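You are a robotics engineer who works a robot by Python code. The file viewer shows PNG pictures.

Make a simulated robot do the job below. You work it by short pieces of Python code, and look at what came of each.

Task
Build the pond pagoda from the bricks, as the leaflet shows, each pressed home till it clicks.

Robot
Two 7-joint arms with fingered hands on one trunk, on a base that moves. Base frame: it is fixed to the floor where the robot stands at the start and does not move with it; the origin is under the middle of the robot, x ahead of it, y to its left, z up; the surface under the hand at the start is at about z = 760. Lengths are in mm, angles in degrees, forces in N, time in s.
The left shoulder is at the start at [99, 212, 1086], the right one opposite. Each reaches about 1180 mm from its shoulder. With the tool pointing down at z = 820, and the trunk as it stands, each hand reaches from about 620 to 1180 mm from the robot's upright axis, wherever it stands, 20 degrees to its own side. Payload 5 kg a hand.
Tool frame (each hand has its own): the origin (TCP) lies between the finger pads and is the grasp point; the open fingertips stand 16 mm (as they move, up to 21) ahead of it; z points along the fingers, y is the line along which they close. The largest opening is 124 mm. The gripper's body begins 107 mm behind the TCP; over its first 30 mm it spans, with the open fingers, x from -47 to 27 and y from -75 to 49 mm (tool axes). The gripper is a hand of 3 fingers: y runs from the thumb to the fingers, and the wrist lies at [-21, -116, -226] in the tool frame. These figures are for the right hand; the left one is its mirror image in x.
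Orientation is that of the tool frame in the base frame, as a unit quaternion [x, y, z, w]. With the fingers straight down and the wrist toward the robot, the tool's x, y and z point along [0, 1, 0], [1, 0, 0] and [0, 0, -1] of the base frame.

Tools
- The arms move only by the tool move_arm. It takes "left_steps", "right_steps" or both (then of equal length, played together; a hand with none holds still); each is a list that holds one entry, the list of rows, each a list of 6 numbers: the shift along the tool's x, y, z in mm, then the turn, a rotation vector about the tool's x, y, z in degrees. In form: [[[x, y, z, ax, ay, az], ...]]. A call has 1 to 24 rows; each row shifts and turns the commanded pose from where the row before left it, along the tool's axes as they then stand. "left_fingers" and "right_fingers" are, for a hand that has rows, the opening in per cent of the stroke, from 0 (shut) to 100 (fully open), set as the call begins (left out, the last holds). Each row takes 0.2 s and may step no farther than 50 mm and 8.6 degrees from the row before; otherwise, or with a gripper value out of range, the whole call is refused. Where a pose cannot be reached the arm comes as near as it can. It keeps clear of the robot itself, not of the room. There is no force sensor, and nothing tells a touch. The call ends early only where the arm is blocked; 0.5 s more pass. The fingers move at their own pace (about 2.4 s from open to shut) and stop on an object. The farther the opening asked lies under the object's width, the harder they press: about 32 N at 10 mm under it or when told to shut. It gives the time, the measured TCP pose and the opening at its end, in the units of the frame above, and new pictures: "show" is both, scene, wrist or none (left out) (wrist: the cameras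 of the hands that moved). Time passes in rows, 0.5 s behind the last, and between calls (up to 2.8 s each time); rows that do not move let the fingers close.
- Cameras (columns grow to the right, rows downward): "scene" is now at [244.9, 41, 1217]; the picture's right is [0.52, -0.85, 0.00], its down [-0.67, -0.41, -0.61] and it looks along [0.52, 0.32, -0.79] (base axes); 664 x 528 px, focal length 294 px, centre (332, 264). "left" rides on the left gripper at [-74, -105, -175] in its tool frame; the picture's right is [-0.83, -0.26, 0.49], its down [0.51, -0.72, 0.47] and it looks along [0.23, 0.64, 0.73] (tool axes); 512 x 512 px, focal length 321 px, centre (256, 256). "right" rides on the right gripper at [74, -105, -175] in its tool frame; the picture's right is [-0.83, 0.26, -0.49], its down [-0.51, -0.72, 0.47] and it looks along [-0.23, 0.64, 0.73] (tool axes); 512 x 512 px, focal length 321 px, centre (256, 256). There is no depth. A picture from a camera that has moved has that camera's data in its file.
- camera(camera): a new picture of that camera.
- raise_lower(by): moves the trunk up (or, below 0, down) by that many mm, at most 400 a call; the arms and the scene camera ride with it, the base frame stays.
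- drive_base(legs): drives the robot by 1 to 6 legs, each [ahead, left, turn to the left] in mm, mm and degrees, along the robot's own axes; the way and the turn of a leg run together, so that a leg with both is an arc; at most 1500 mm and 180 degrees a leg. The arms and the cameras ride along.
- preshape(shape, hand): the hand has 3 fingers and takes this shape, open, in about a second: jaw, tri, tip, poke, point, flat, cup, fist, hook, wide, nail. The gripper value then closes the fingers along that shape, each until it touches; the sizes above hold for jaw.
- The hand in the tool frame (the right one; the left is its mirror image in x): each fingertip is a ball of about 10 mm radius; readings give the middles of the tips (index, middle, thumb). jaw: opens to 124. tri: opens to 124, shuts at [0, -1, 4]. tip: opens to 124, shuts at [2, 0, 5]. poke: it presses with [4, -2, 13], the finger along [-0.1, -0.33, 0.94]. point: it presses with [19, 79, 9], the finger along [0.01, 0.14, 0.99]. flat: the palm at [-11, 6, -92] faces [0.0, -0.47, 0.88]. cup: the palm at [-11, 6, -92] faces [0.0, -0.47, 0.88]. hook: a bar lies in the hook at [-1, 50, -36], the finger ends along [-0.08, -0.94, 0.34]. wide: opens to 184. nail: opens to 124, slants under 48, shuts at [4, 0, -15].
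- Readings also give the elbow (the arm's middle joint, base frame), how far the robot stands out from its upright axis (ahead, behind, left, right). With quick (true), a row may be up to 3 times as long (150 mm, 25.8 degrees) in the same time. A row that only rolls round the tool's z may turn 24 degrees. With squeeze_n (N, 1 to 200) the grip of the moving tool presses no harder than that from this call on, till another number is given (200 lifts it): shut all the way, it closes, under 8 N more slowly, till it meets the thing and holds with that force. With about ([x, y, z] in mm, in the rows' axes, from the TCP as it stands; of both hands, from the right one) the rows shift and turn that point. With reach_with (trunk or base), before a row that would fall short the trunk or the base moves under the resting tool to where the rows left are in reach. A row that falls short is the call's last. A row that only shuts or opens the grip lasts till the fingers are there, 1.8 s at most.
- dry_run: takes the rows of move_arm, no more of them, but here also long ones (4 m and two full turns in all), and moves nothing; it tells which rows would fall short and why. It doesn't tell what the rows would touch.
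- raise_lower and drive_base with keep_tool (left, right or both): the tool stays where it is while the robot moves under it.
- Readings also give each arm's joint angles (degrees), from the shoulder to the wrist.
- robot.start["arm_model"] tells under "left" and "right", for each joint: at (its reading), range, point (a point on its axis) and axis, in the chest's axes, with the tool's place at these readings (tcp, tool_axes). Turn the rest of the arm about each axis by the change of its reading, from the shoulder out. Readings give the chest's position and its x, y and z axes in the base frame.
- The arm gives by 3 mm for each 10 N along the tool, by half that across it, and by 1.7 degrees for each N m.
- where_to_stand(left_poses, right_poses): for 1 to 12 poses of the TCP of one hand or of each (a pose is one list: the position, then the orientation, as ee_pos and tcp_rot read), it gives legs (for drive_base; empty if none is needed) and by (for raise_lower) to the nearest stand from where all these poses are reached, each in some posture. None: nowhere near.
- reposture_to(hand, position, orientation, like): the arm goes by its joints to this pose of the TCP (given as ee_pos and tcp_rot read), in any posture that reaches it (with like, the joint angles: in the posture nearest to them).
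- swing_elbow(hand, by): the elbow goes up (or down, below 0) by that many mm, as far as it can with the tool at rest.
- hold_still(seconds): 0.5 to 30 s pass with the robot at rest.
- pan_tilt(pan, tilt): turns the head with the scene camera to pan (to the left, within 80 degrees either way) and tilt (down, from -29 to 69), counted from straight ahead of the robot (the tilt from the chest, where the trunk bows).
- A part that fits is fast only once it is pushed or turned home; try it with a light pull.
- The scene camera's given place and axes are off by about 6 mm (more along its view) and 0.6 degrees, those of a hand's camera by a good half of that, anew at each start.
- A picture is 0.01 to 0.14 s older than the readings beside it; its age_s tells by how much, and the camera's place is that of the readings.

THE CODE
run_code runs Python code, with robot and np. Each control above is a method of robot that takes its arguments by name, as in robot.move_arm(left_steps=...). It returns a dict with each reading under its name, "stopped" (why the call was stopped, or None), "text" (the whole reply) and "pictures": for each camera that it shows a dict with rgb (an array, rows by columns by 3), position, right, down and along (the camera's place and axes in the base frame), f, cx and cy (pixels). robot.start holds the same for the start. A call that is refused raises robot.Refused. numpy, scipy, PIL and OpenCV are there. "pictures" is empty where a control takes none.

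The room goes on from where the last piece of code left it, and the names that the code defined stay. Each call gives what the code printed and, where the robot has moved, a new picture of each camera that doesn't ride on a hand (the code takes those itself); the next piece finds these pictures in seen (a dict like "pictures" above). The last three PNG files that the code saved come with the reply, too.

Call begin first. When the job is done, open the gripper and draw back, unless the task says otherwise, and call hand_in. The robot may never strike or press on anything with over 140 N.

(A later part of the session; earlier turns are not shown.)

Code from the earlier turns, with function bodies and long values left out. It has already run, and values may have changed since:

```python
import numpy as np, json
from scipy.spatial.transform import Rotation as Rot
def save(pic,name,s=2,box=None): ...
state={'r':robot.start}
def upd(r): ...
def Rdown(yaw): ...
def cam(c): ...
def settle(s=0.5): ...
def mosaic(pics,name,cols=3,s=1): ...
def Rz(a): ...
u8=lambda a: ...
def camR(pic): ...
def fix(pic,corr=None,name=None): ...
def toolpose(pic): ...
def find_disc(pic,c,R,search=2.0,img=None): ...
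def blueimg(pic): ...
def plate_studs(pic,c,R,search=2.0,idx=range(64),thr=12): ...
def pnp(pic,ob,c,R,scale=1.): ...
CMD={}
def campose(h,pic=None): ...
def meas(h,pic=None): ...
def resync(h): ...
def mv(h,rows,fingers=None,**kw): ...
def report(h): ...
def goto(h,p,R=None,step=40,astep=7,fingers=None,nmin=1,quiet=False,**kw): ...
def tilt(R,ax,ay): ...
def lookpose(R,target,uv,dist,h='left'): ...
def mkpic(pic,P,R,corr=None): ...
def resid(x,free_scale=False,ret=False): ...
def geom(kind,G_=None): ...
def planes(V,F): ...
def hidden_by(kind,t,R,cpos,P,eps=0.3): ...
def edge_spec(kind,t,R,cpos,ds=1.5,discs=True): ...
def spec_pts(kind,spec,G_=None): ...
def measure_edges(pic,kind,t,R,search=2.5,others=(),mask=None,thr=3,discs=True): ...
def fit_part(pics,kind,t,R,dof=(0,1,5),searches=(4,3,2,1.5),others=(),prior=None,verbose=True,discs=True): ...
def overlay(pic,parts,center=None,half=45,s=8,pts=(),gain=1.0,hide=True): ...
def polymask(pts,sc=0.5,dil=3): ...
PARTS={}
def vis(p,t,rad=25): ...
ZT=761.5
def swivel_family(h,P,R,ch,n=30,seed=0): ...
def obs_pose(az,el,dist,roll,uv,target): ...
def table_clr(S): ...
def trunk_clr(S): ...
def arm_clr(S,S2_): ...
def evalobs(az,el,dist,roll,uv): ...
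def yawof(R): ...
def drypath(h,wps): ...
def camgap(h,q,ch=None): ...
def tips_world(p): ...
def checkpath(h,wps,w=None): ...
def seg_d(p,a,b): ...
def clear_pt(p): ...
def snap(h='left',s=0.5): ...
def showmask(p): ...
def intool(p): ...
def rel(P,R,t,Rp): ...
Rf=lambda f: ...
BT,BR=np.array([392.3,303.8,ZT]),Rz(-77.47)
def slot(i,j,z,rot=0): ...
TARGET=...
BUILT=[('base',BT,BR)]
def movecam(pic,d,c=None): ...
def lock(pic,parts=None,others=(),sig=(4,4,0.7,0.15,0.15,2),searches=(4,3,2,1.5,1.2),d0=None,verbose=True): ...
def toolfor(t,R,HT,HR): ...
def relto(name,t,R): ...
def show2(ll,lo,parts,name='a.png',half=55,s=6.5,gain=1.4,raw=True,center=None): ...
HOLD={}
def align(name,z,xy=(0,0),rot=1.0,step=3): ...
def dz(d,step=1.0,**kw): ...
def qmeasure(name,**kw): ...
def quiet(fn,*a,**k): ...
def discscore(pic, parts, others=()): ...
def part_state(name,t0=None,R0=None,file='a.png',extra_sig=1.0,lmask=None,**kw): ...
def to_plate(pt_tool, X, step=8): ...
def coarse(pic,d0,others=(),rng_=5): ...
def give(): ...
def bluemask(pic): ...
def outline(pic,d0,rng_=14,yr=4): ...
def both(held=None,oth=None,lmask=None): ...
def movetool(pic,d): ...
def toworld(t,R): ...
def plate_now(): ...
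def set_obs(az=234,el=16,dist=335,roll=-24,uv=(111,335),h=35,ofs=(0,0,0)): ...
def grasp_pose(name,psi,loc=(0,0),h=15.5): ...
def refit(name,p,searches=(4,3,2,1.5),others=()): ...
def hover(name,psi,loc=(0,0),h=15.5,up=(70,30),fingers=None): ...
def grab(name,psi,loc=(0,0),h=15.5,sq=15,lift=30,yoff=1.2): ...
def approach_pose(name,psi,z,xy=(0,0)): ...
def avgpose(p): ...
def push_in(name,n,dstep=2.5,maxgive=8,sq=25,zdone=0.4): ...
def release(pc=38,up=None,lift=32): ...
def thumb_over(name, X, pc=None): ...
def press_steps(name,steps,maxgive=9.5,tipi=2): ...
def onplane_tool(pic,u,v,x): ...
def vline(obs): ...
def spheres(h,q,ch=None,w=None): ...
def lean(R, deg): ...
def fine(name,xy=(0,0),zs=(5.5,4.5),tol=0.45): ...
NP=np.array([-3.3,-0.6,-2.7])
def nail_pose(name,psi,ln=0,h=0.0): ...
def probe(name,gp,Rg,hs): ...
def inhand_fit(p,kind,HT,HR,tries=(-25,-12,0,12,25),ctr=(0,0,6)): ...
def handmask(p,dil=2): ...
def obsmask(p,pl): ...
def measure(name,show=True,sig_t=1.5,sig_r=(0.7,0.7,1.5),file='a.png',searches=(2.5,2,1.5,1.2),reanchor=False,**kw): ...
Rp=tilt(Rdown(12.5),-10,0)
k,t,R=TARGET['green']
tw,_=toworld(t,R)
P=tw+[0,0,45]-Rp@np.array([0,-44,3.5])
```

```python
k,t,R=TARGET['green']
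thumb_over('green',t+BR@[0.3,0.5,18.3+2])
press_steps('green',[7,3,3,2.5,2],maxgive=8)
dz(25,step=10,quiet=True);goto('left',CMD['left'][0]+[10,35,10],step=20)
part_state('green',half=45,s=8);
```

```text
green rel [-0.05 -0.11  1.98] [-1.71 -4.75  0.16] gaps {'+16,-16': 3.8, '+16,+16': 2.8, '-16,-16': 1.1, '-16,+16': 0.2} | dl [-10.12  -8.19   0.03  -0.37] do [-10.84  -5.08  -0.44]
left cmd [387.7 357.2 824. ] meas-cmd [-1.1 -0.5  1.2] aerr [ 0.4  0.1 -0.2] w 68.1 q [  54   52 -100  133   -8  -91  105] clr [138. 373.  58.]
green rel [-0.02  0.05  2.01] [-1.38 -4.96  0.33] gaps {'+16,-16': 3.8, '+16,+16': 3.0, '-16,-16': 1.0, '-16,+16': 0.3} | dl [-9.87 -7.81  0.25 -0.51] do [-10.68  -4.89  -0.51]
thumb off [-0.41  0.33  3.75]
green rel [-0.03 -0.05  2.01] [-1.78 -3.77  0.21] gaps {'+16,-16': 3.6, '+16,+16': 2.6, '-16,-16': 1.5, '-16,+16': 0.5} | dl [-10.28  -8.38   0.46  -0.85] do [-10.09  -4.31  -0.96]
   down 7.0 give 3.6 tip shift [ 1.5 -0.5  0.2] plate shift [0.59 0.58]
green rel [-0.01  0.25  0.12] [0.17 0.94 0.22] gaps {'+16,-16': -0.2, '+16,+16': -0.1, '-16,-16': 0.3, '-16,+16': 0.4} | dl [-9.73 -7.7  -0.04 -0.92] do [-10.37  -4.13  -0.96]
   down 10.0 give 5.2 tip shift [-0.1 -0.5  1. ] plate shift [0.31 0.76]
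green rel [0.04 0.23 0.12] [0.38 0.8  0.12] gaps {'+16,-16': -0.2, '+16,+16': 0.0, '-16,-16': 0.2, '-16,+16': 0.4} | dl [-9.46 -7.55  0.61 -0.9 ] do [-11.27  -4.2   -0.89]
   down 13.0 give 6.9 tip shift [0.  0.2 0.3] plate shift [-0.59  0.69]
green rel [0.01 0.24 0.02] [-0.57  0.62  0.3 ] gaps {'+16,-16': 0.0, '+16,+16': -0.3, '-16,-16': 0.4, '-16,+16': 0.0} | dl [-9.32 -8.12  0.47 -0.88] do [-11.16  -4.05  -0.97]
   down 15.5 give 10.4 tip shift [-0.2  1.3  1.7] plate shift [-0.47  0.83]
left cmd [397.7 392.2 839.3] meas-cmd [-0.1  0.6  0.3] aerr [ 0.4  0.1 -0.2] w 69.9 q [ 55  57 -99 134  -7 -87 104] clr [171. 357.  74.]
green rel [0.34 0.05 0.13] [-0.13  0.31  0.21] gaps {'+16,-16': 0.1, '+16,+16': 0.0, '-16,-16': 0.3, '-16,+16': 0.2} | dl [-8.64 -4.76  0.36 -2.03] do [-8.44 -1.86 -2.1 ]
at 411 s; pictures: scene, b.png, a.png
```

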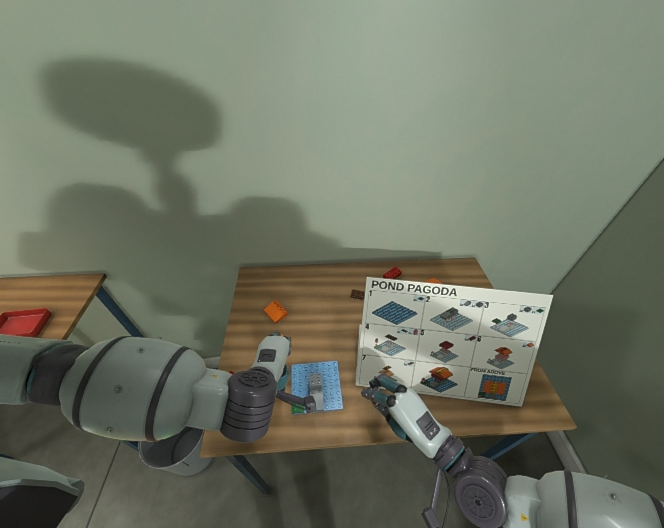

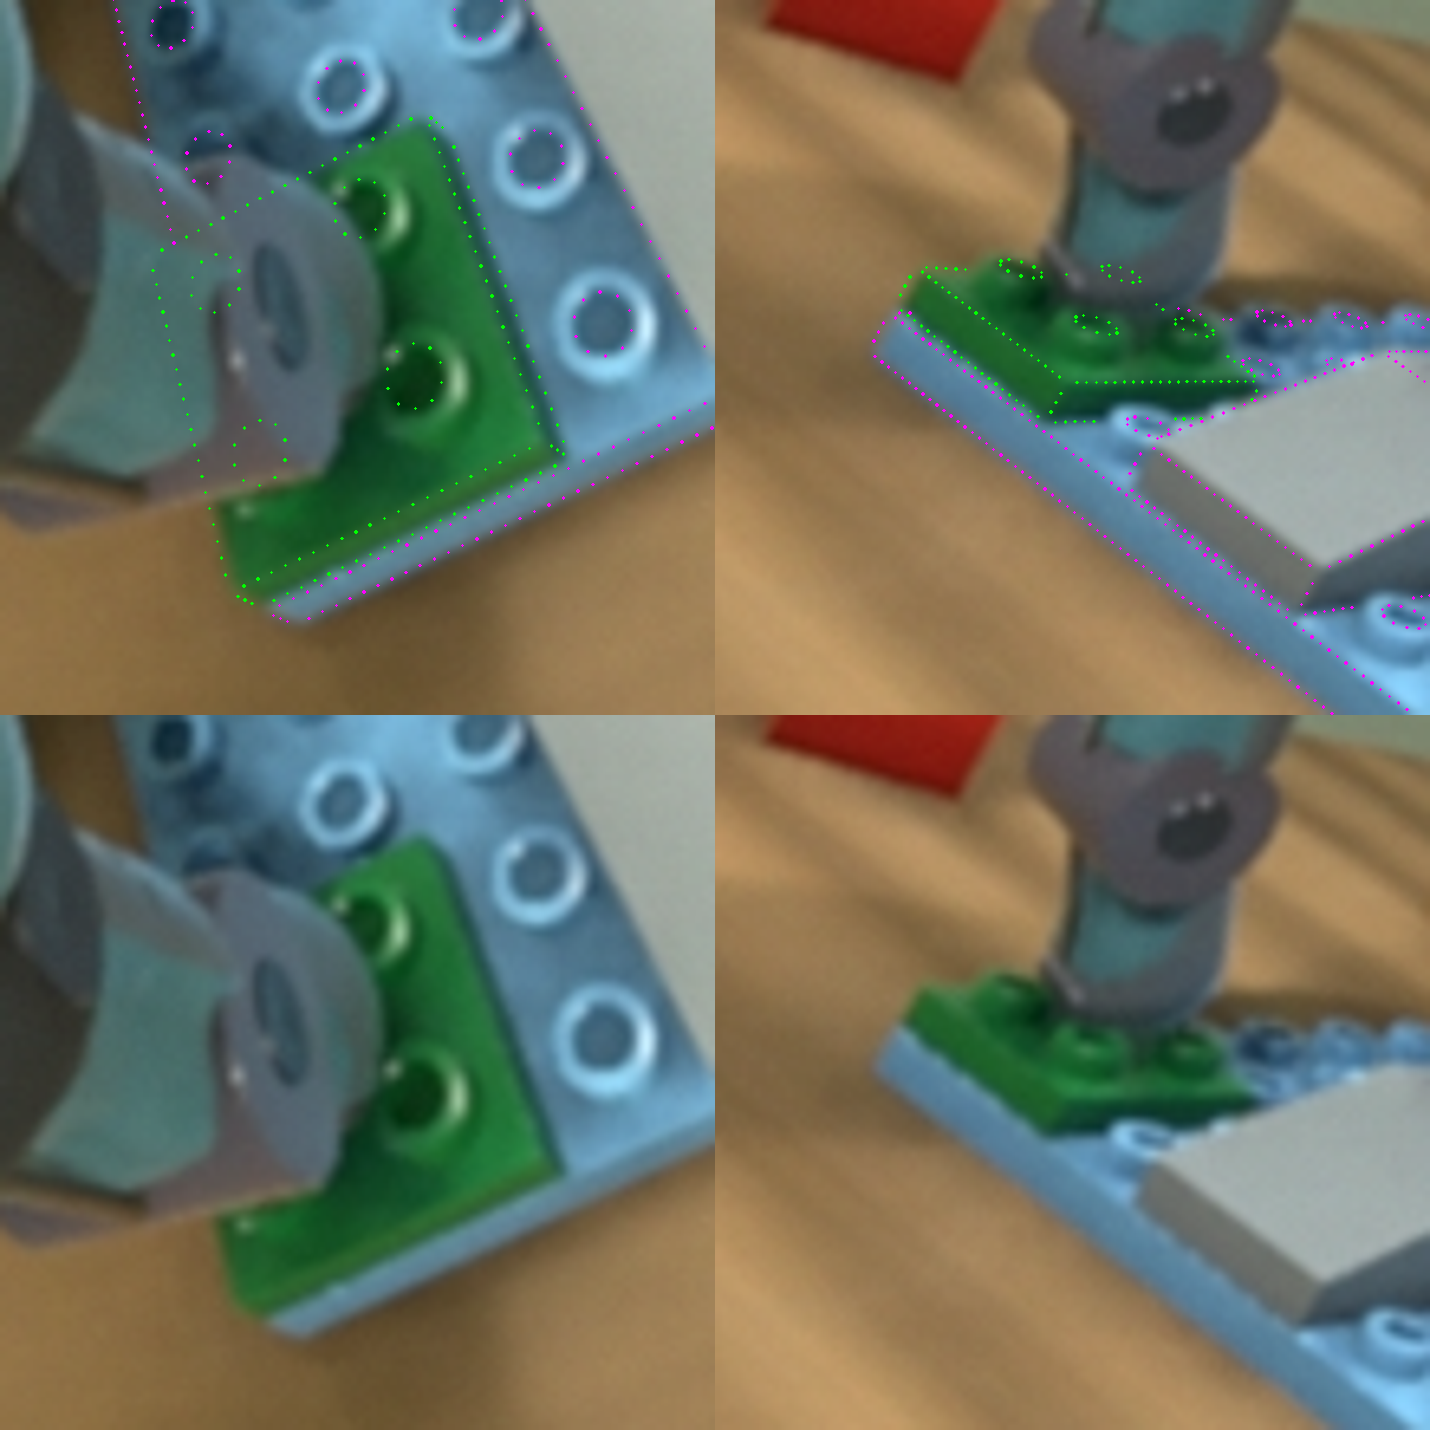

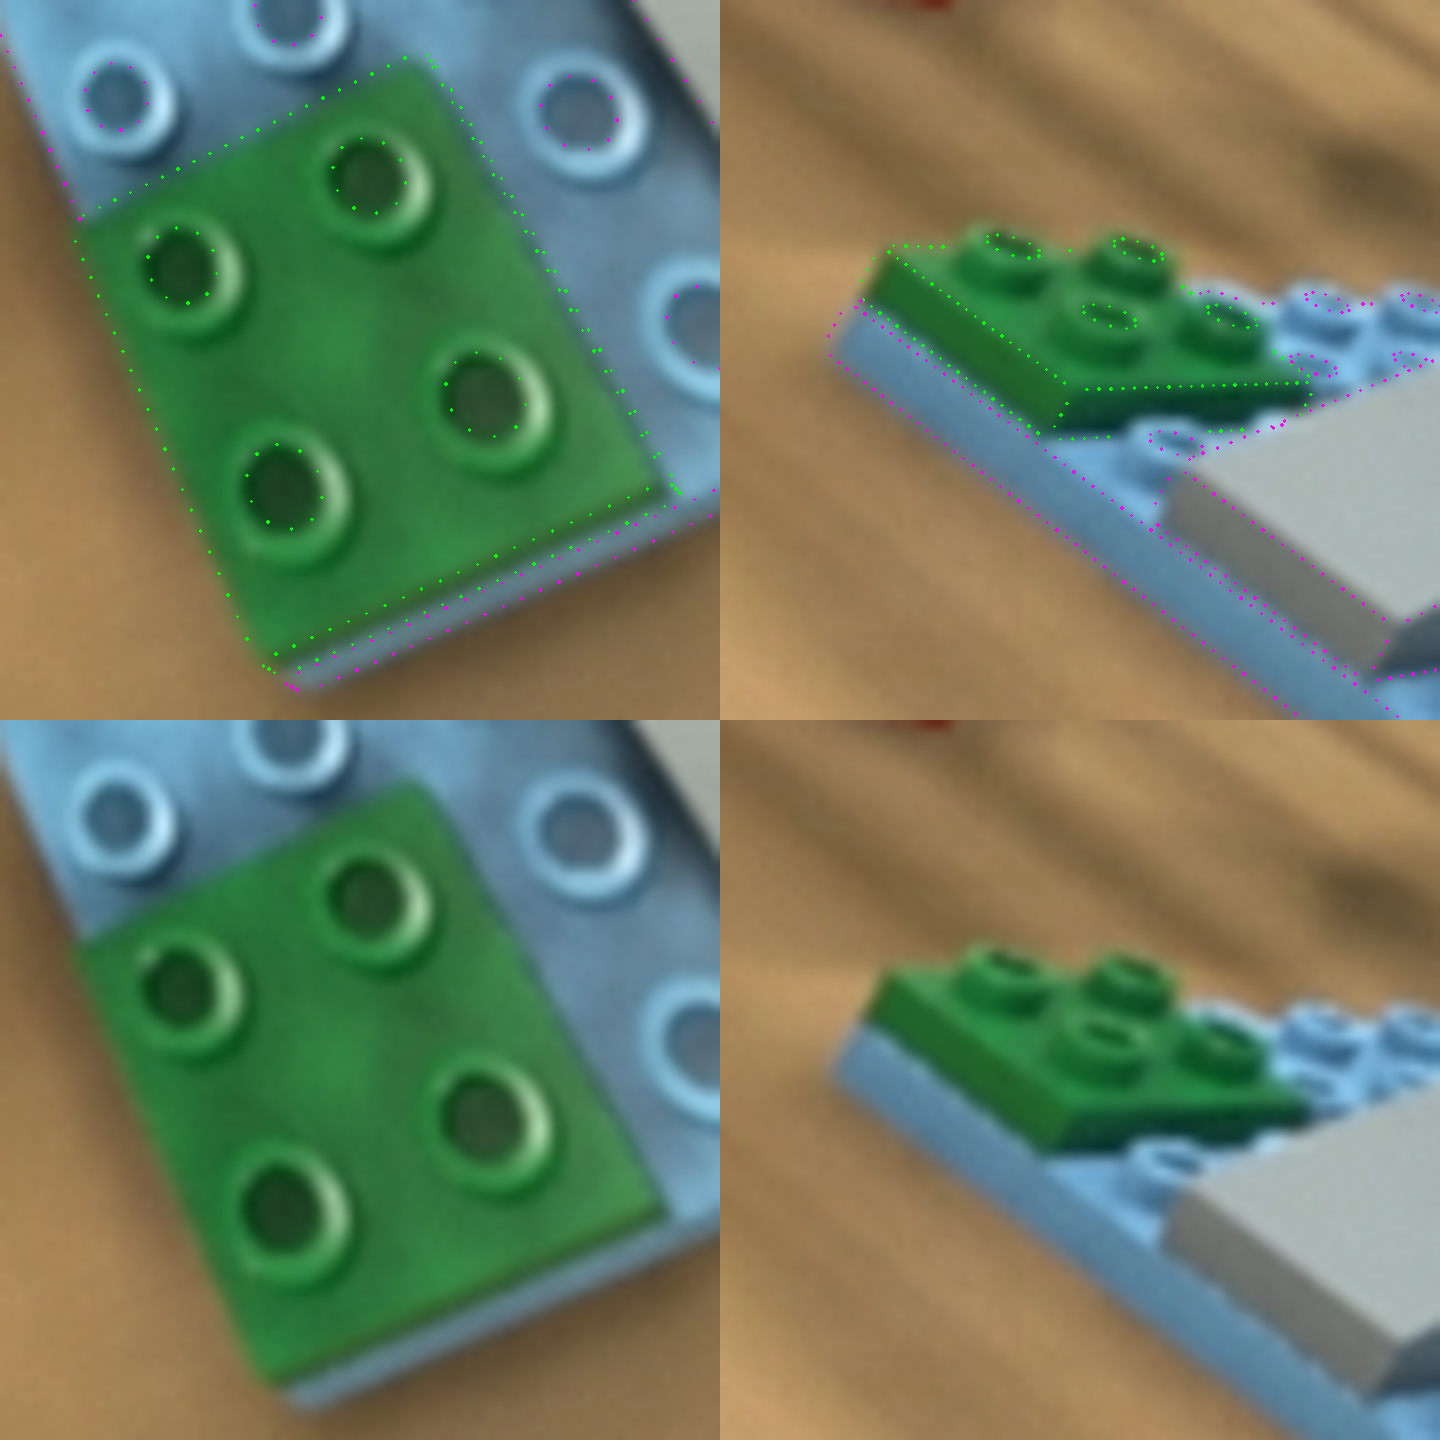

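```python
BUILT.append(TARGET['green'])
import inspect
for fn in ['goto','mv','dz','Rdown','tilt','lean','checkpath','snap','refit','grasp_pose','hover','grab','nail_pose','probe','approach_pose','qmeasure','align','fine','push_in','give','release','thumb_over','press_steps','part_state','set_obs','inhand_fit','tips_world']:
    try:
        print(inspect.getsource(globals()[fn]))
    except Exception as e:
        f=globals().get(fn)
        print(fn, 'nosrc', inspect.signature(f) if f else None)
print(len(BUILT))
for k,v in TARGET.items(): print(k,v)
for k,v in PARTS.items(): print(k,v)
```

```text
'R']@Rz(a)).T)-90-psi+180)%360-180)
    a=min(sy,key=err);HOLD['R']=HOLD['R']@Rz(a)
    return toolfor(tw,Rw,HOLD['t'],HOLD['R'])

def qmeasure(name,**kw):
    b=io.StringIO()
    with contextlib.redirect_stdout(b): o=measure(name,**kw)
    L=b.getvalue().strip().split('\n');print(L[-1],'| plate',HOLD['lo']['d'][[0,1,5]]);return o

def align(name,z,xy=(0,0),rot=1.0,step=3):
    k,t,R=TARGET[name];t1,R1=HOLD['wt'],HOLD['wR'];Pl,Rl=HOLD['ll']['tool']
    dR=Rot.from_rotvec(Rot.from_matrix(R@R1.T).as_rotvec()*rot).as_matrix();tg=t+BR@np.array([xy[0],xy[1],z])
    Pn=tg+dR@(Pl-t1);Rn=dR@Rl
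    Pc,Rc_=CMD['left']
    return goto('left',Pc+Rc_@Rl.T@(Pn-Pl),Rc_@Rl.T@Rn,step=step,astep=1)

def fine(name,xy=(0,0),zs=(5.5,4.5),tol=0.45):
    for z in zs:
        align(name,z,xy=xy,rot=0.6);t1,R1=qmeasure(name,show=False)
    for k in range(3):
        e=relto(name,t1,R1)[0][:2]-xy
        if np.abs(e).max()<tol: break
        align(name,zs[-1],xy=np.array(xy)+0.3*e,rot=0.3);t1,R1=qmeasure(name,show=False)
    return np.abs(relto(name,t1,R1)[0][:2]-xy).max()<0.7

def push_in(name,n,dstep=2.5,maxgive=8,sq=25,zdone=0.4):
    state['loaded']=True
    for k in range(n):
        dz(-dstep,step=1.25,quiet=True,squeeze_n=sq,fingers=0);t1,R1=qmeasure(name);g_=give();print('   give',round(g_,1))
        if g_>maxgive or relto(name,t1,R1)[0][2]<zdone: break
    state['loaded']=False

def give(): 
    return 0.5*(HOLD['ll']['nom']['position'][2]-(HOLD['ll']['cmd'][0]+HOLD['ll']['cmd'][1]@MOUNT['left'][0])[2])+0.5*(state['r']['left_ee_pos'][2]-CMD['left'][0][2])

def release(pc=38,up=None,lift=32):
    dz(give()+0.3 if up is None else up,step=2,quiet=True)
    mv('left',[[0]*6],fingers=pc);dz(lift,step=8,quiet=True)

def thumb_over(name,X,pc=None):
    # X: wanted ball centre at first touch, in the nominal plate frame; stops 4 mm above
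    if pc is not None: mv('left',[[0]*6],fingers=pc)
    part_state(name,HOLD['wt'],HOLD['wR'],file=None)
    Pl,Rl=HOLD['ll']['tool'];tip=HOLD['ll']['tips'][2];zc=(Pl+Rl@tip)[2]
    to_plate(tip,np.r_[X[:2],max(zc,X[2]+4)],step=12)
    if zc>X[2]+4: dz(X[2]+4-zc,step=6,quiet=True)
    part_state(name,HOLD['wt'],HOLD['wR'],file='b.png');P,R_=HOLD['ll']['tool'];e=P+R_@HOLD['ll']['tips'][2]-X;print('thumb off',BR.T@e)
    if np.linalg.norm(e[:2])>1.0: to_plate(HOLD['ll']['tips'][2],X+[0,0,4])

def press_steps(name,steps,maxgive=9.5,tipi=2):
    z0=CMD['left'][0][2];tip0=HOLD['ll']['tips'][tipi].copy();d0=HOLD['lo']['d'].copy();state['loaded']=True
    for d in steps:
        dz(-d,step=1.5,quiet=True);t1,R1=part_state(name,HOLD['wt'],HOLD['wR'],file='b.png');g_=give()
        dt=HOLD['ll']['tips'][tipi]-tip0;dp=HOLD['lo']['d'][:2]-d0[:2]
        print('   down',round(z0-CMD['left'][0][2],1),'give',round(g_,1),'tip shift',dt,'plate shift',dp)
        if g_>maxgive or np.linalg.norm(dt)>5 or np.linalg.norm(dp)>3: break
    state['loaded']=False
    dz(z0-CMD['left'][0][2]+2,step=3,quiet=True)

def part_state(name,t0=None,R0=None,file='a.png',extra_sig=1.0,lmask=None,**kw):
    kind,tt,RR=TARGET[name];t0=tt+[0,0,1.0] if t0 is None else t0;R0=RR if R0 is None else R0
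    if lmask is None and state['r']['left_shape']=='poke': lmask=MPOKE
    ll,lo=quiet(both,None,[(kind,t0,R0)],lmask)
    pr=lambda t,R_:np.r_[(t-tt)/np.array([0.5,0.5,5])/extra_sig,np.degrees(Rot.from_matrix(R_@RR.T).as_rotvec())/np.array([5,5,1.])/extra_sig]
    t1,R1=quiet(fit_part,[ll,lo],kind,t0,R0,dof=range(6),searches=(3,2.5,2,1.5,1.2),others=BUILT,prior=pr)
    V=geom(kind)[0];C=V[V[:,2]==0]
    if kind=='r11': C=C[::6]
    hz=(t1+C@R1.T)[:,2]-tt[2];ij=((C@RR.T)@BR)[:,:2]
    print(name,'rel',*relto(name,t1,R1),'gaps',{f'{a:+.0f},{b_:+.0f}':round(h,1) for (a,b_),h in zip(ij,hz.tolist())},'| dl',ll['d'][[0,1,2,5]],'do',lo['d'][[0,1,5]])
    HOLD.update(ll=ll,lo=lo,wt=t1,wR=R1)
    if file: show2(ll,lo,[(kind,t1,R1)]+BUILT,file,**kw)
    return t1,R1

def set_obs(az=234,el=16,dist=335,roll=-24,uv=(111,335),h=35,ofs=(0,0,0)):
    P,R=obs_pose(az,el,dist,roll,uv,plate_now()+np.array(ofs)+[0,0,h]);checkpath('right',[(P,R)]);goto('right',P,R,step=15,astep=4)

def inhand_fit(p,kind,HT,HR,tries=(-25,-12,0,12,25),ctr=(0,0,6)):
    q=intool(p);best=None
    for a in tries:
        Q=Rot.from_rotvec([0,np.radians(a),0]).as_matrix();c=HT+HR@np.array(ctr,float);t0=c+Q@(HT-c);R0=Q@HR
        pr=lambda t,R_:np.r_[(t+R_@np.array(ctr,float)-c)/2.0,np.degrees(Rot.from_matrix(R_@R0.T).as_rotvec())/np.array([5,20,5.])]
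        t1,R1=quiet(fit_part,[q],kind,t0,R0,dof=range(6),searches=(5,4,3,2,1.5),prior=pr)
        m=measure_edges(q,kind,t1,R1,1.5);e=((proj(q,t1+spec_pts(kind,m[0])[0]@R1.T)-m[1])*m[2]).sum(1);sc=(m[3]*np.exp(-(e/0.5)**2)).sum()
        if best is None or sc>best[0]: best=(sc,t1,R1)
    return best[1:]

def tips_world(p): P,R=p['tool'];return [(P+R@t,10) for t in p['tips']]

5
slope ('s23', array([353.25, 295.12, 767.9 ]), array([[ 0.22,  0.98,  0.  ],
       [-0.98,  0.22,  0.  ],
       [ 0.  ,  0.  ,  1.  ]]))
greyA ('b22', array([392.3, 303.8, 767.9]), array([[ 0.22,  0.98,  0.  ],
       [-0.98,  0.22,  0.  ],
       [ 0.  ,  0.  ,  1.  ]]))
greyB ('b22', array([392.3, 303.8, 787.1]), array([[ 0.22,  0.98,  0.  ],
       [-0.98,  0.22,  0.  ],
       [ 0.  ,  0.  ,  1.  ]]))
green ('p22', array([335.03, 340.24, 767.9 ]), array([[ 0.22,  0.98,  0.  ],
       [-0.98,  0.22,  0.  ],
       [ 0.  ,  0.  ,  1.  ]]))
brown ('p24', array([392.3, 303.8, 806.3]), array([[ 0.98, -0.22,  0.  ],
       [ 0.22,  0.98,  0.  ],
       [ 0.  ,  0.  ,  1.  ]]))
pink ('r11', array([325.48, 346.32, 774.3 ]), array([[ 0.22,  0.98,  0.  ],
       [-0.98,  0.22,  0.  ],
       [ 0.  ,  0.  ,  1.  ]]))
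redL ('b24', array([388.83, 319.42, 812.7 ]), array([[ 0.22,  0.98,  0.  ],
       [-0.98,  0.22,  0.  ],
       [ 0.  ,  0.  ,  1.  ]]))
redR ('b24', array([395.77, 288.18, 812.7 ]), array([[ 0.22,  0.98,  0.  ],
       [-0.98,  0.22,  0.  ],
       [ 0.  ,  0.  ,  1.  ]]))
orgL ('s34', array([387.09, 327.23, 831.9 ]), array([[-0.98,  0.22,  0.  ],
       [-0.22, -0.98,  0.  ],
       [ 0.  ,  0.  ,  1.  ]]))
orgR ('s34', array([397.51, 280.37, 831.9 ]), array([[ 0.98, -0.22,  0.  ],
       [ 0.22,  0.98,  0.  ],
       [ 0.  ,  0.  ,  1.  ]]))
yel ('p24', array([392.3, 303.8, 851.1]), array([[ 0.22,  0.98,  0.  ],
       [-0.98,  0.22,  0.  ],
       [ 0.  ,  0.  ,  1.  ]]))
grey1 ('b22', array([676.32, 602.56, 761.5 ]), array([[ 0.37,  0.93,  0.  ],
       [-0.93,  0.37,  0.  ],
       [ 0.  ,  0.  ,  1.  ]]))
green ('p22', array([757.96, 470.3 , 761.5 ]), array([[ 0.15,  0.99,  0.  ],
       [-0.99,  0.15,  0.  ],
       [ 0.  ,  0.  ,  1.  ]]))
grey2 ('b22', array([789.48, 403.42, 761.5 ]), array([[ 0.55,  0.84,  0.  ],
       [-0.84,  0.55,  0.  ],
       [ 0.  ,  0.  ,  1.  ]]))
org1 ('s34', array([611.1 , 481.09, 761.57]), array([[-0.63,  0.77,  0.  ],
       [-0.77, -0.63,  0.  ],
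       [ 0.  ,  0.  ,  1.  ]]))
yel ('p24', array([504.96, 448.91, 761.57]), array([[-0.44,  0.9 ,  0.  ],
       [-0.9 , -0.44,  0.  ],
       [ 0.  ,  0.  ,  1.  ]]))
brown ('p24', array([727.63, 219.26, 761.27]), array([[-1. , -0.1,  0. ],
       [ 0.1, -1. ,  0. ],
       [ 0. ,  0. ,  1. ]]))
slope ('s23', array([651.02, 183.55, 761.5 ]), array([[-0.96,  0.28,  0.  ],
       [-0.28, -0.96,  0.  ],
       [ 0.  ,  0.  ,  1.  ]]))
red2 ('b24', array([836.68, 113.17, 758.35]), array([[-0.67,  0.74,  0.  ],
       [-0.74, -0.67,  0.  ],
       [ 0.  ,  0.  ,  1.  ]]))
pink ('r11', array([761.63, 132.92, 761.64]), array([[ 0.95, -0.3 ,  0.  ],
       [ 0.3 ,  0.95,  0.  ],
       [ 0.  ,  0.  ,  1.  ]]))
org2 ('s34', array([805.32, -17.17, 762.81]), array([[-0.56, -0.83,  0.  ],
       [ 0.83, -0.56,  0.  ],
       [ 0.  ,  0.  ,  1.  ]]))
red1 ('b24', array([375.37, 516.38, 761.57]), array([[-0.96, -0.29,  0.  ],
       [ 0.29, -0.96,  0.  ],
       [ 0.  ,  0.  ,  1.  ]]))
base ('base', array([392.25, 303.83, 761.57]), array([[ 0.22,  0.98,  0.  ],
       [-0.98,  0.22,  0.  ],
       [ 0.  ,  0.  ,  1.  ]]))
at 411 s; pictures: none, as the robot has not moved
```

```python
r=robot.camera(camera='scene')
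from PIL import Image
Image.fromarray(r['pictures']['scene']['rgb']).resize((1328,1056),Image.LANCZOS).save('sc.png')
```

```text
at 411 s; pictures: sc.png
```

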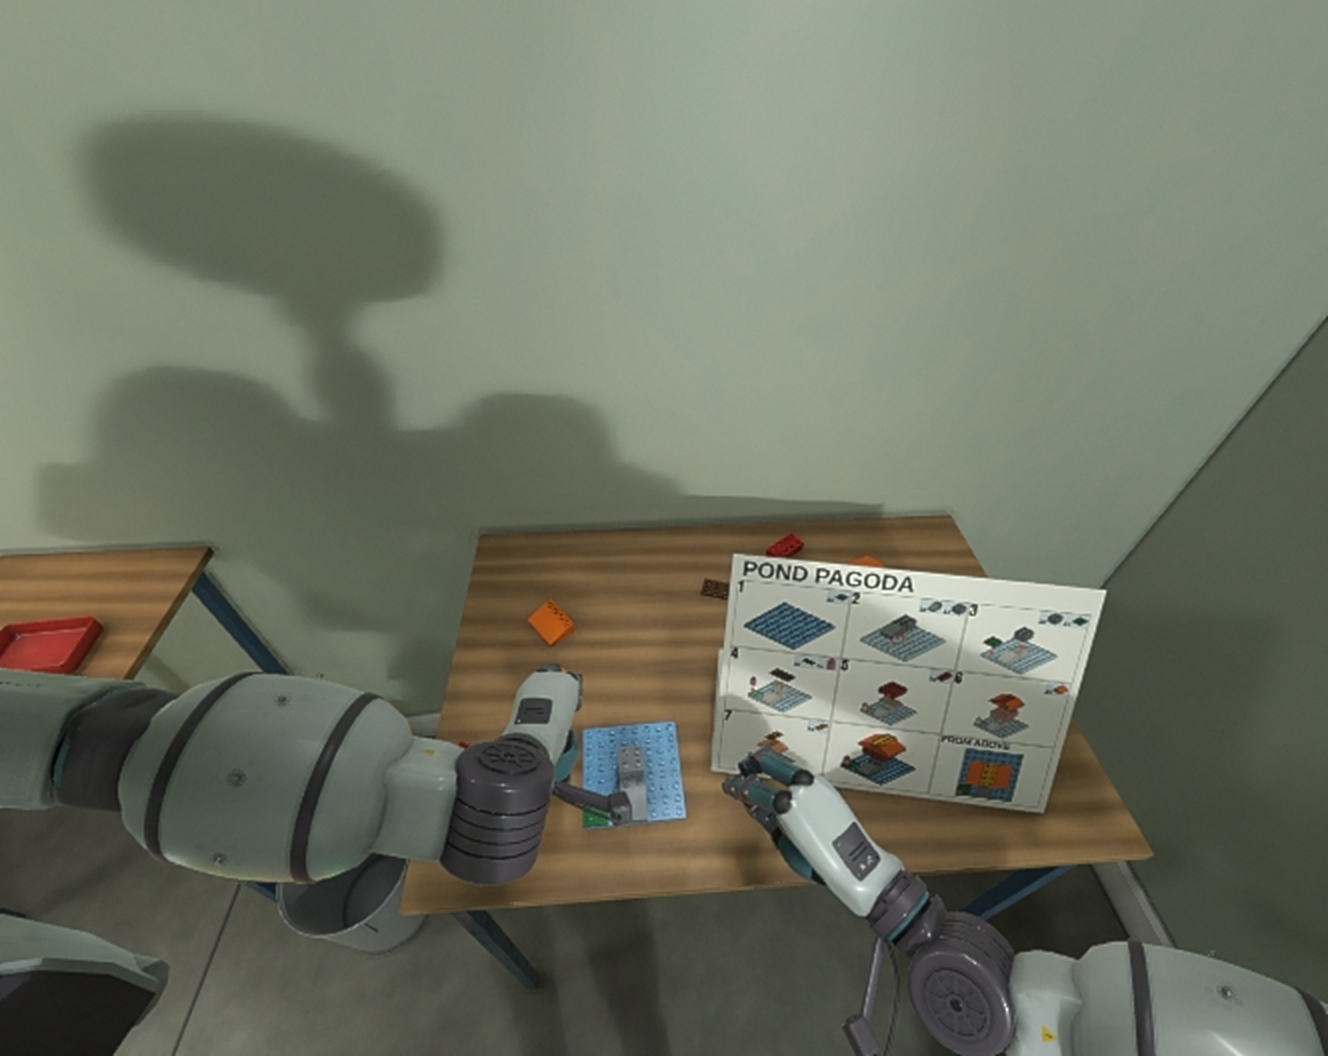

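```python
print(state['r']['left_joint angles'],state['r']['left_elbow'] if 'left_elbow' in state['r'] else state['r'].keys())
gp,Rg=grasp_pose('brown',-96,h=12.5)
print(gp,yawof(Rg))
W=[((400,400,900),Rdown(12.5)),((600,380,900),Rdown(-50)),((700,300,880),Rg),(gp+[0,0,70],Rg),(gp,Rg)]
checkpath('left',W,w=80)
for ln in (0,-10,-20):
    gp2,Rg2=nail_pose('brown',-6,ln,0)
    print('lean',ln);checkpath('left',[((400,400,900),Rdown(12.5)),(gp2+[0,120,70],Rg2),(gp2+[0,0,30],Rg2),(gp2,Rg2)],w=44)
print(NP)
```

```text
[54.8, 56.9, -98.6, 134.5, -6.6, -87.2, 104.4] [188.0, 798.4, 1165.6]
[727.63 219.26 779.2 ] -5.647820100928918
[400. 400. 900.] ok True q [ 62.  61. -93. 139.  15. -86.  98.] clr [173. 344.  82.] elbow [ 192.  821. 1213.] camgap (0, 999)
[600. 380. 900.] ok True q [  87.   55. -106.  105.   71.  -31.    8.] clr [129. 182. 137.] elbow [ 278.  791. 1303.] camgap (0, 999)
[700. 300. 880.] ok True q [ 82.  33. -95.  69. 119. -56. -74.] clr [115.  50. 117.] elbow [ 385.  647. 1248.] camgap (55, 93)
[728. 219. 849.] ok True q [ 80.  22. -95.  58. 119. -55. -75.] clr [123.  41.  86.] elbow [ 414.  564. 1224.] camgap (54, 93)
[728. 219. 779.] ok True q [ 75.  18. -94.  49. 120. -55. -82.] clr [108.  41.  16.] elbow [ 407.  532. 1183.] camgap (54, 94)
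lean 0
[400. 400. 900.] ok True q [ 62.  61. -93. 139.  15. -86.  98.] clr [173. 344.  82.] elbow [ 192.  821. 1213.] camgap (0, 999)
[729. 342. 829.] ok True q [ 73.  38. -92.  88.  35. -51.  65.] clr [45. 35. 66.] elbow [ 339.  689. 1200.] camgap (0, 999)
[729. 222. 789.] ok True q [ 71.  26. -92.  81.  30. -54.  70.] clr [ 5. 38. 26.] elbow [ 374.  596. 1160.] camgap (0, 999)
[729. 222. 759.] ok True q [ 69.  25. -92.  78.  28. -52.  71.] clr [ 5. 61. -4.] elbow [ 370.  586. 1146.] camgap (0, 999)
lean -10
[400. 400. 900.] ok True q [ 62.  61. -93. 139.  15. -86.  98.] clr [173. 344.  82.] elbow [ 192.  821. 1213.] camgap (0, 999)
[728. 342. 828.] ok True q [ 73.  41. -91.  87.  41. -41.  65.] clr [71. 33. 63.] elbow [ 326.  707. 1202.] camgap (0, 999)
[728. 222. 788.] ok True q [ 69.  29. -91.  81.  34. -45.  72.] clr [37. 36. 23.] elbow [ 361.  620. 1158.] camgap (0, 999)
[728. 222. 758.] ok True q [ 68.  28. -91.  78.  32. -42.  72.] clr [39. 59. -7.] elbow [ 358.  610. 1144.] camgap (0, 999)
lean -20
[400. 400. 900.] ok True q [ 62.  61. -93. 139.  15. -86.  98.] clr [173. 344.  82.] elbow [ 192.  821. 1213.] camgap (0, 999)
[728. 341. 828.] ok True q [ 73.  43. -93.  85.  50. -30.  63.] clr [97. 31. 59.] elbow [ 318.  719. 1208.] camgap (0, 999)
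[728. 221. 788.] ok True q [ 68.  31. -90.  80.  39. -34.  72.] clr [43. 34. 19.] elbow [ 350.  638. 1156.] camgap (0, 999)
[728. 221. 758.] ok True q [ 67.  30. -91.  77.  38. -32.  72.] clr [ 45.  57. -11.] elbow [ 348.  627. 1142.] camgap (0, 999)
[-3.3 -0.6 -2.7]
at 411 s; pictures: none, as the robot has not moved
```

```python
goto('left',(400,400,900),Rdown(12.5),step=25)
goto('left',(600,380,900),Rdown(-50),step=35,astep=7)
goto('left',(700,300,880),Rg,step=30,astep=7)
p=hover('brown',-96,h=12.5,up=(70,25),fingers=64)
print(state['r']['left_width'],p['tips'])
```

```text
left cmd [400. 400. 900.] meas-cmd [1.8 0.6 0.7] aerr [ 0.2  0.  -0.2] w 69.7 q [ 62  61 -92 139  14 -86  98] clr [184. 342. 138.]
left cmd [600. 380. 900.] meas-cmd [ 0.6 -0.1 -0.6] aerr [ 0.1  0.  -0.1] w 69.7 q [  87   55 -105  105   71  -31    7] clr [132. 183. 137.]
left cmd [700. 300. 880.] meas-cmd [ 0.3 -2.8  1.2] aerr [ 0.1 -0.  -0.1] w 69.7 q [ 82  33 -94  70 117 -56 -73] clr [122.  51. 117.]
left cmd [748.5 217.2 849.2] meas-cmd [ 0.1 -0.2 -1.3] aerr [ 0.1 -0.   0.1] w 77.8 q [ 79  19 -92  52 118 -58 -77] clr [135.  22.  85.]
p24 t [728.61 221.58 761.5 ] ypr [174.21   0.     0.  ] n 277 mad 0.17
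   moved [0.98 2.32] -0.14
left cmd [728.6 221.6 804.2] meas-cmd [-1.  -0.3 -1. ] aerr [ 0.1 -0.  -0.3] w 77.8 q [ 76  20 -93  53 118 -56 -79] clr [115.  39.  42.]
p24 t [728.14 221.57 761.5 ] ypr [174.39   0.     0.  ] n 211 mad 0.14
   moved [-0.46 -0.01] 0.18
77.8 [[-12.   49.    5.1]
 [ 12.8  48.8   4.9]
 [  0.2 -49.9   3.2]]
at 423 s; pictures: scene, a.png
```

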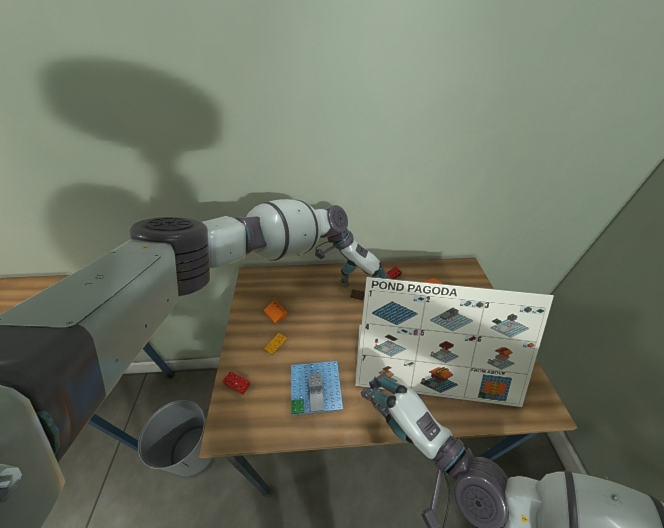

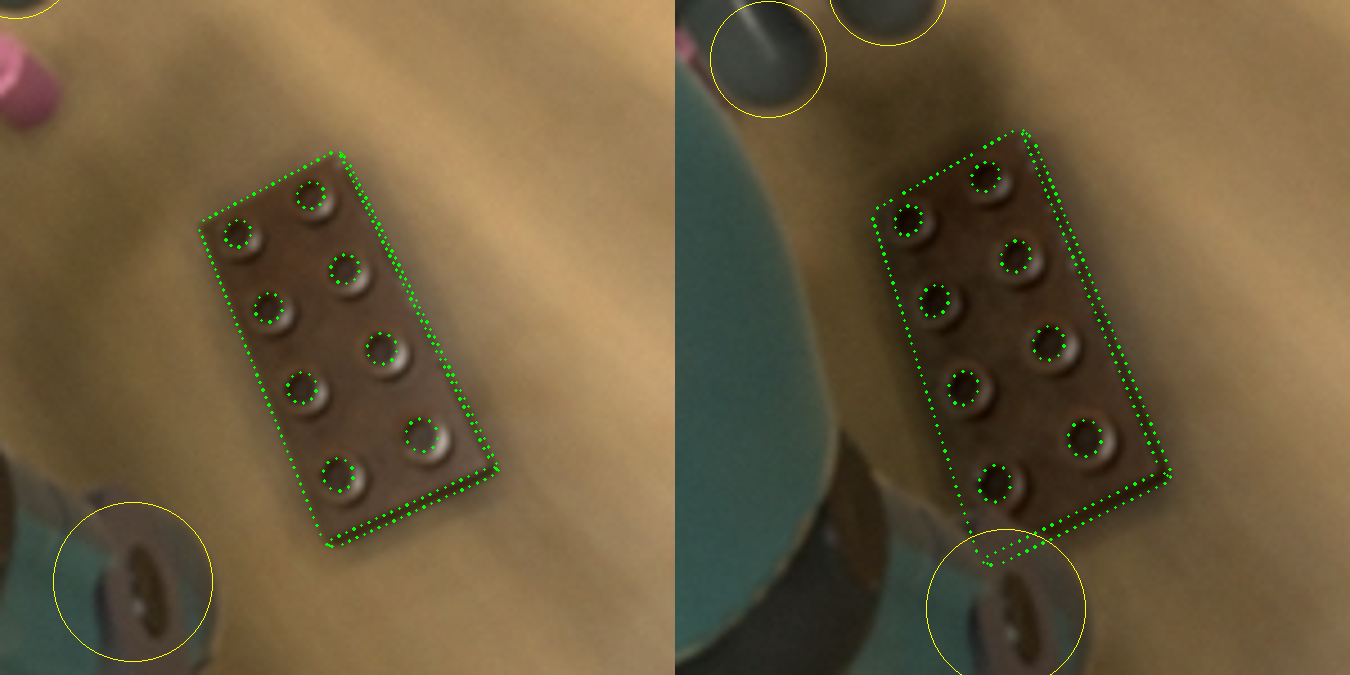

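```python
gp,Rg=grasp_pose('brown',-96,h=0);Rg=tilt(Rg,-1.0,0);gp=gp+Rg@np.array([0,0.6,0]);gp[2]=ZT+4.1
goto('left',gp+[0,0,20],Rg,step=6)
p=snap();refit('brown',p)
p=probe('brown',gp,Rg,[16,14,12.5,11,10,9])
save(overlay(p,[PARTS['brown']],half=85,s=5,gain=1.6,pts=tips_world(p)),'a.png',1)
```

```text
left cmd [728.1 221.  785.6] meas-cmd [-0.6 -1.1 -0.2] aerr [-0.  -0.2 -0.1] w 77.8 q [ 74  19 -91  51 118 -55 -81] clr [110.  40.  24.]
p24 t [727.78 221.11 761.5 ] ypr [174.25   0.     0.  ] n 220 mad 0.14
   moved [-0.36 -0.45] -0.15
16 ee [-0.1 -0.9  0.9] cam [-0.1 -0.9  0.4] apparent shift [ 0.62 -0.49 -0.01] [[-12.0, 49.0, 5.1], [0.2, -49.9, 3.2]]
14 ee [-0.3 -1.   1.3] cam [-0.8 -2.1  1. ] apparent shift [-0.19 -1.7  -0.03] [[-12.0, 49.0, 5.1], [0.2, -49.9, 3.2]]
12.5 ee [-0.6 -0.7 -0.9] cam [-0.8 -1.7  1.2] apparent shift [ 1.42 -0.24 -0.  ] [[-12.0, 49.0, 5.1], [0.2, -49.9, 3.2]]
11 ee [-0.2 -1.4  0.7] cam [-0.5 -0.9  0.6] apparent shift [ 0.98 -1.41 -0.02] [[-12.0, 49.0, 5.1], [0.2, -49.9, 3.2]]
10 ee [-0.2 -1.4  1. ] cam [-0.5 -0.8  0.8] apparent shift [ 0.92 -1.51 -0.03] [[-12.0, 49.0, 5.1], [0.3, -51.1, 2.6]]
9 ee [ 0.2 -1.7  1.1] cam [-0.3 -1.   1. ] apparent shift [ 0.05 -1.92 -0.03] [[-12.0, 49.0, 5.1], [-0.7, -50.7, 3.6]]
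at 432 s; pictures: scene, a.png
```

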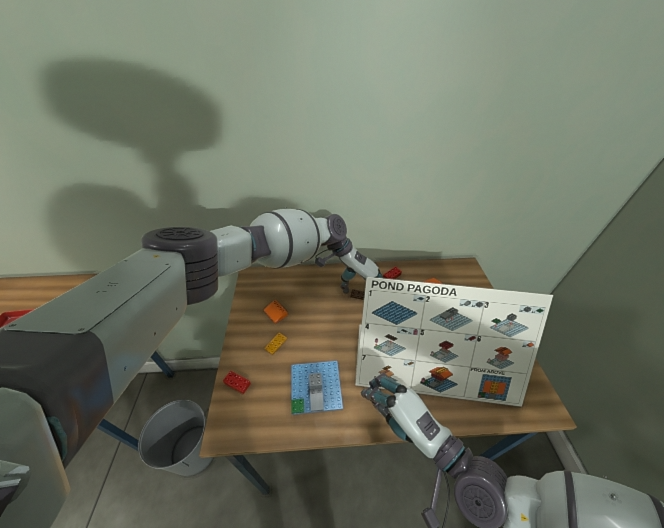

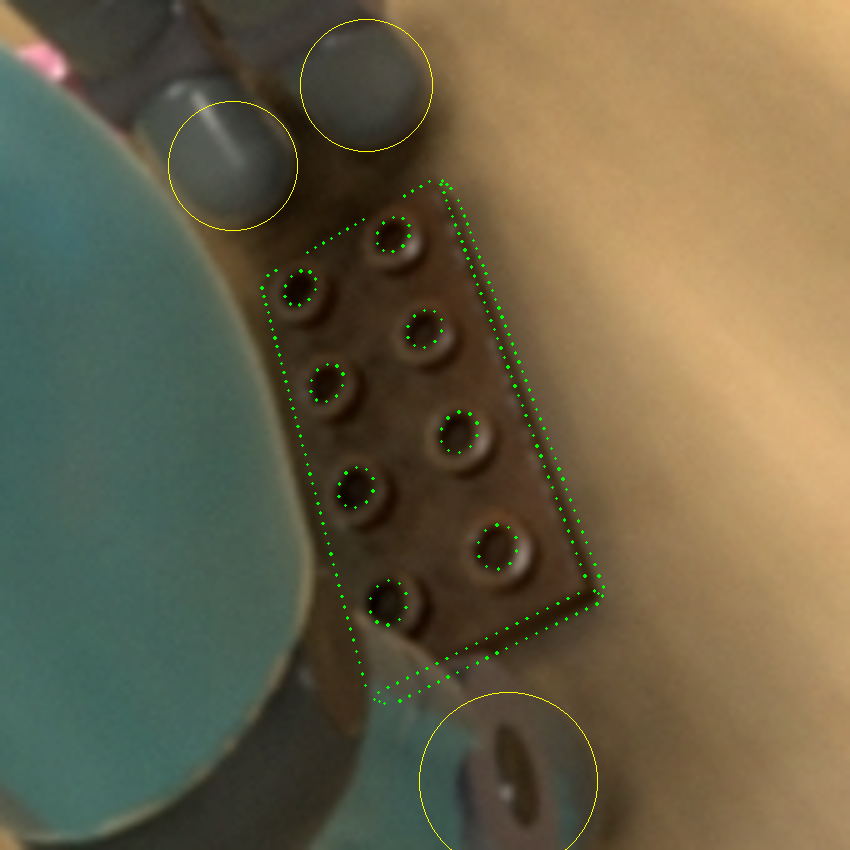

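```python
dz(0.7,quiet=True)
def rot_about(h,pt,ax=0,ay=0,az=0,**kw):
    P,R=CMD[h];X=P+R@np.array(pt,float);R1=R@Rot.from_rotvec(np.radians([ax,ay,az])).as_matrix()
    return goto(h,X-R1@np.array(pt,float),R1,quiet=True,astep=2,**kw)
for k in range(4):
    rot_about('left',(0,-50,13),ax=0.55);settle(0.5);T=np.array(state['r']['left_fingertips']);P,R=CMD['left']
    print(k,T.tolist(),'ball z cmd',((P+T@R.T)[:,2]-ZT).round(1))
    if np.abs(T[:2]-[[-12,49,5.1],[12.8,48.8,4.9]]).max()>0.25: break
```

```text
0 [[-12.0, 49.0, 5.1], [12.8, 48.8, 4.9], [0.3, -51.2, 4.6]] ball z cmd [8.6 8.8 8.3]
1 [[-12.0, 49.0, 5.1], [11.8, 49.1, 4.9], [0.3, -51.2, 4.6]] ball z cmd [7.7 7.9 8.3]
at 435 s; pictures: scene
```

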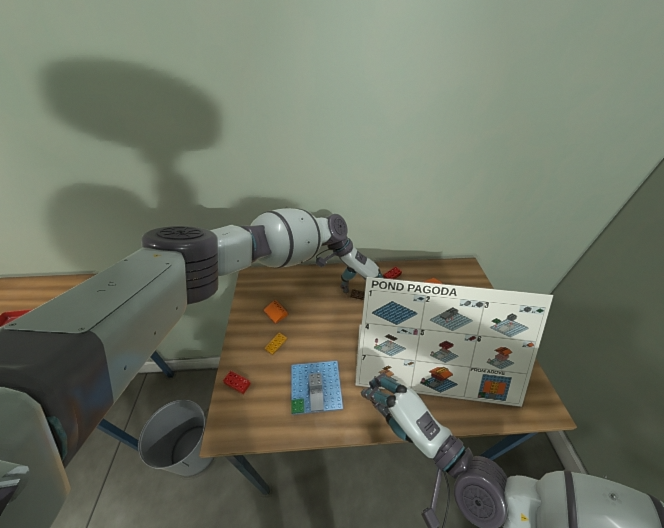

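```python
r=mv('left',[[0]*6],fingers=0,squeeze_n=10);pd=snap();print('width',state['r']['left_width'],pd['tips'].tolist())
refit('brown',pd,searches=(3,2,1.5));k,t,R=PARTS['brown'];HT,HR=rel(*pd['tool'],t,R);print('in hand',HT)
dz(12,step=3,quiet=True);p1=snap();print('width',state['r']['left_width'],p1['tips'].tolist())
HOLD.update(t=HT,R=HR,kind=k)
mosaic([overlay(intool(p),[(k,HT,HR)],half=75,s=5,gain=1.6) for p in (pd,p1)],'a.png',2)
```

```text
width 58.0 [[-12.0, 38.2, 5.2], [12.7, 37.4, 5.6], [-0.2, -41.9, 4.8]]
p24 t [728.81 222.95 761.5 ] ypr [173.64   0.     0.  ] n 185 mad 0.17
   moved [1.03 1.83] -0.61
in hand [ 0.59 -3.25 13.82]
width 26.4 [[-11.9, 20.8, 4.1], [12.7, 21.9, 4.9], [-0.5, -24.5, 3.6]]
at 438 s; pictures: scene, a.png
```

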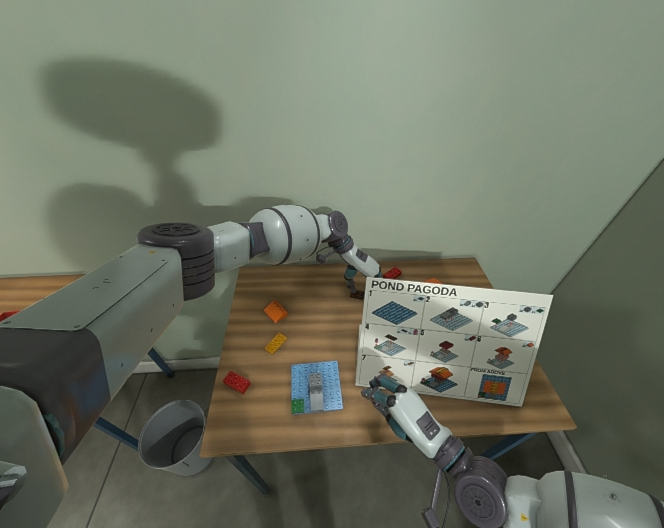

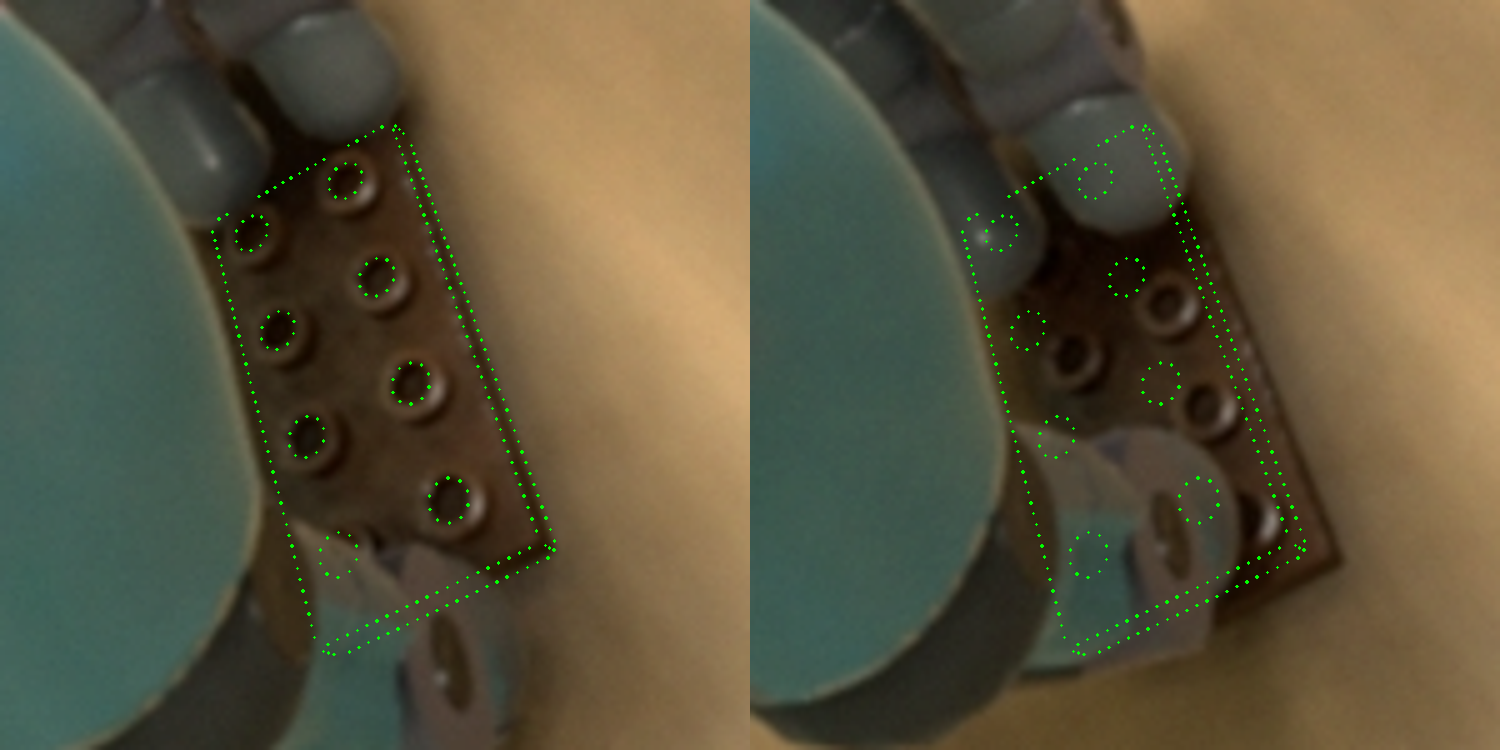

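```python
dz(6,step=3,quiet=True,fingers=64);mv('left',[[0]*6],fingers=64);p=snap();refit('brown',p,searches=(6,4,3,2,1.5))
Rg=CMD['left'][1];zlow=CMD['left'][0][2]-18
gp,Rg0=grasp_pose('brown',-96,h=0);gp=gp+Rg@np.array([0,2.5,0]);gp[2]=zlow+0.5
print(gp,yawof(Rg0),yawof(Rg))
goto('left',gp+[0,0,18],Rg,step=5,quiet=True);goto('left',gp,Rg,step=4)
mv('left',[[0]*6],fingers=0,squeeze_n=6);mv('left',[[0]*6]*2);pd=snap();print('width',state['r']['left_width'],pd['tips'].tolist())
P1=gp+np.array([-30,90,0]);R1=Rz(12)@Rg
checkpath('left',[(P1,R1)])
save(overlay(pd,[PARTS['brown']],half=85,s=5,gain=1.6),'a.png',1)
```

```text
p24 t [726.35 225.29 761.5 ] ypr [175.79   0.     0.  ] n 111 mad 0.16
   moved [-2.46  2.34] 2.15
[726.11 222.8  774.84] -4.208772928017684 -5.605655844064486
left cmd [726.1 222.8 774.8] meas-cmd [-0.7 -0.5  1.9] aerr [-0.1  0.  -0. ] w 79.1 q [ 74  18 -92  50 117 -55 -81] clr [106.  42.  14.]
width 53.6 [[-12.1, 35.3, 4.8], [12.6, 35.5, 4.4], [0.6, -38.7, 4.3]]
[696. 313. 775.] ok True q [ 74.  32. -94.  65. 115. -45. -69.] clr [111.  46.  12.] elbow [ 365.  643. 1189.] camgap (52, 95)
at 445 s; pictures: scene, a.png
```

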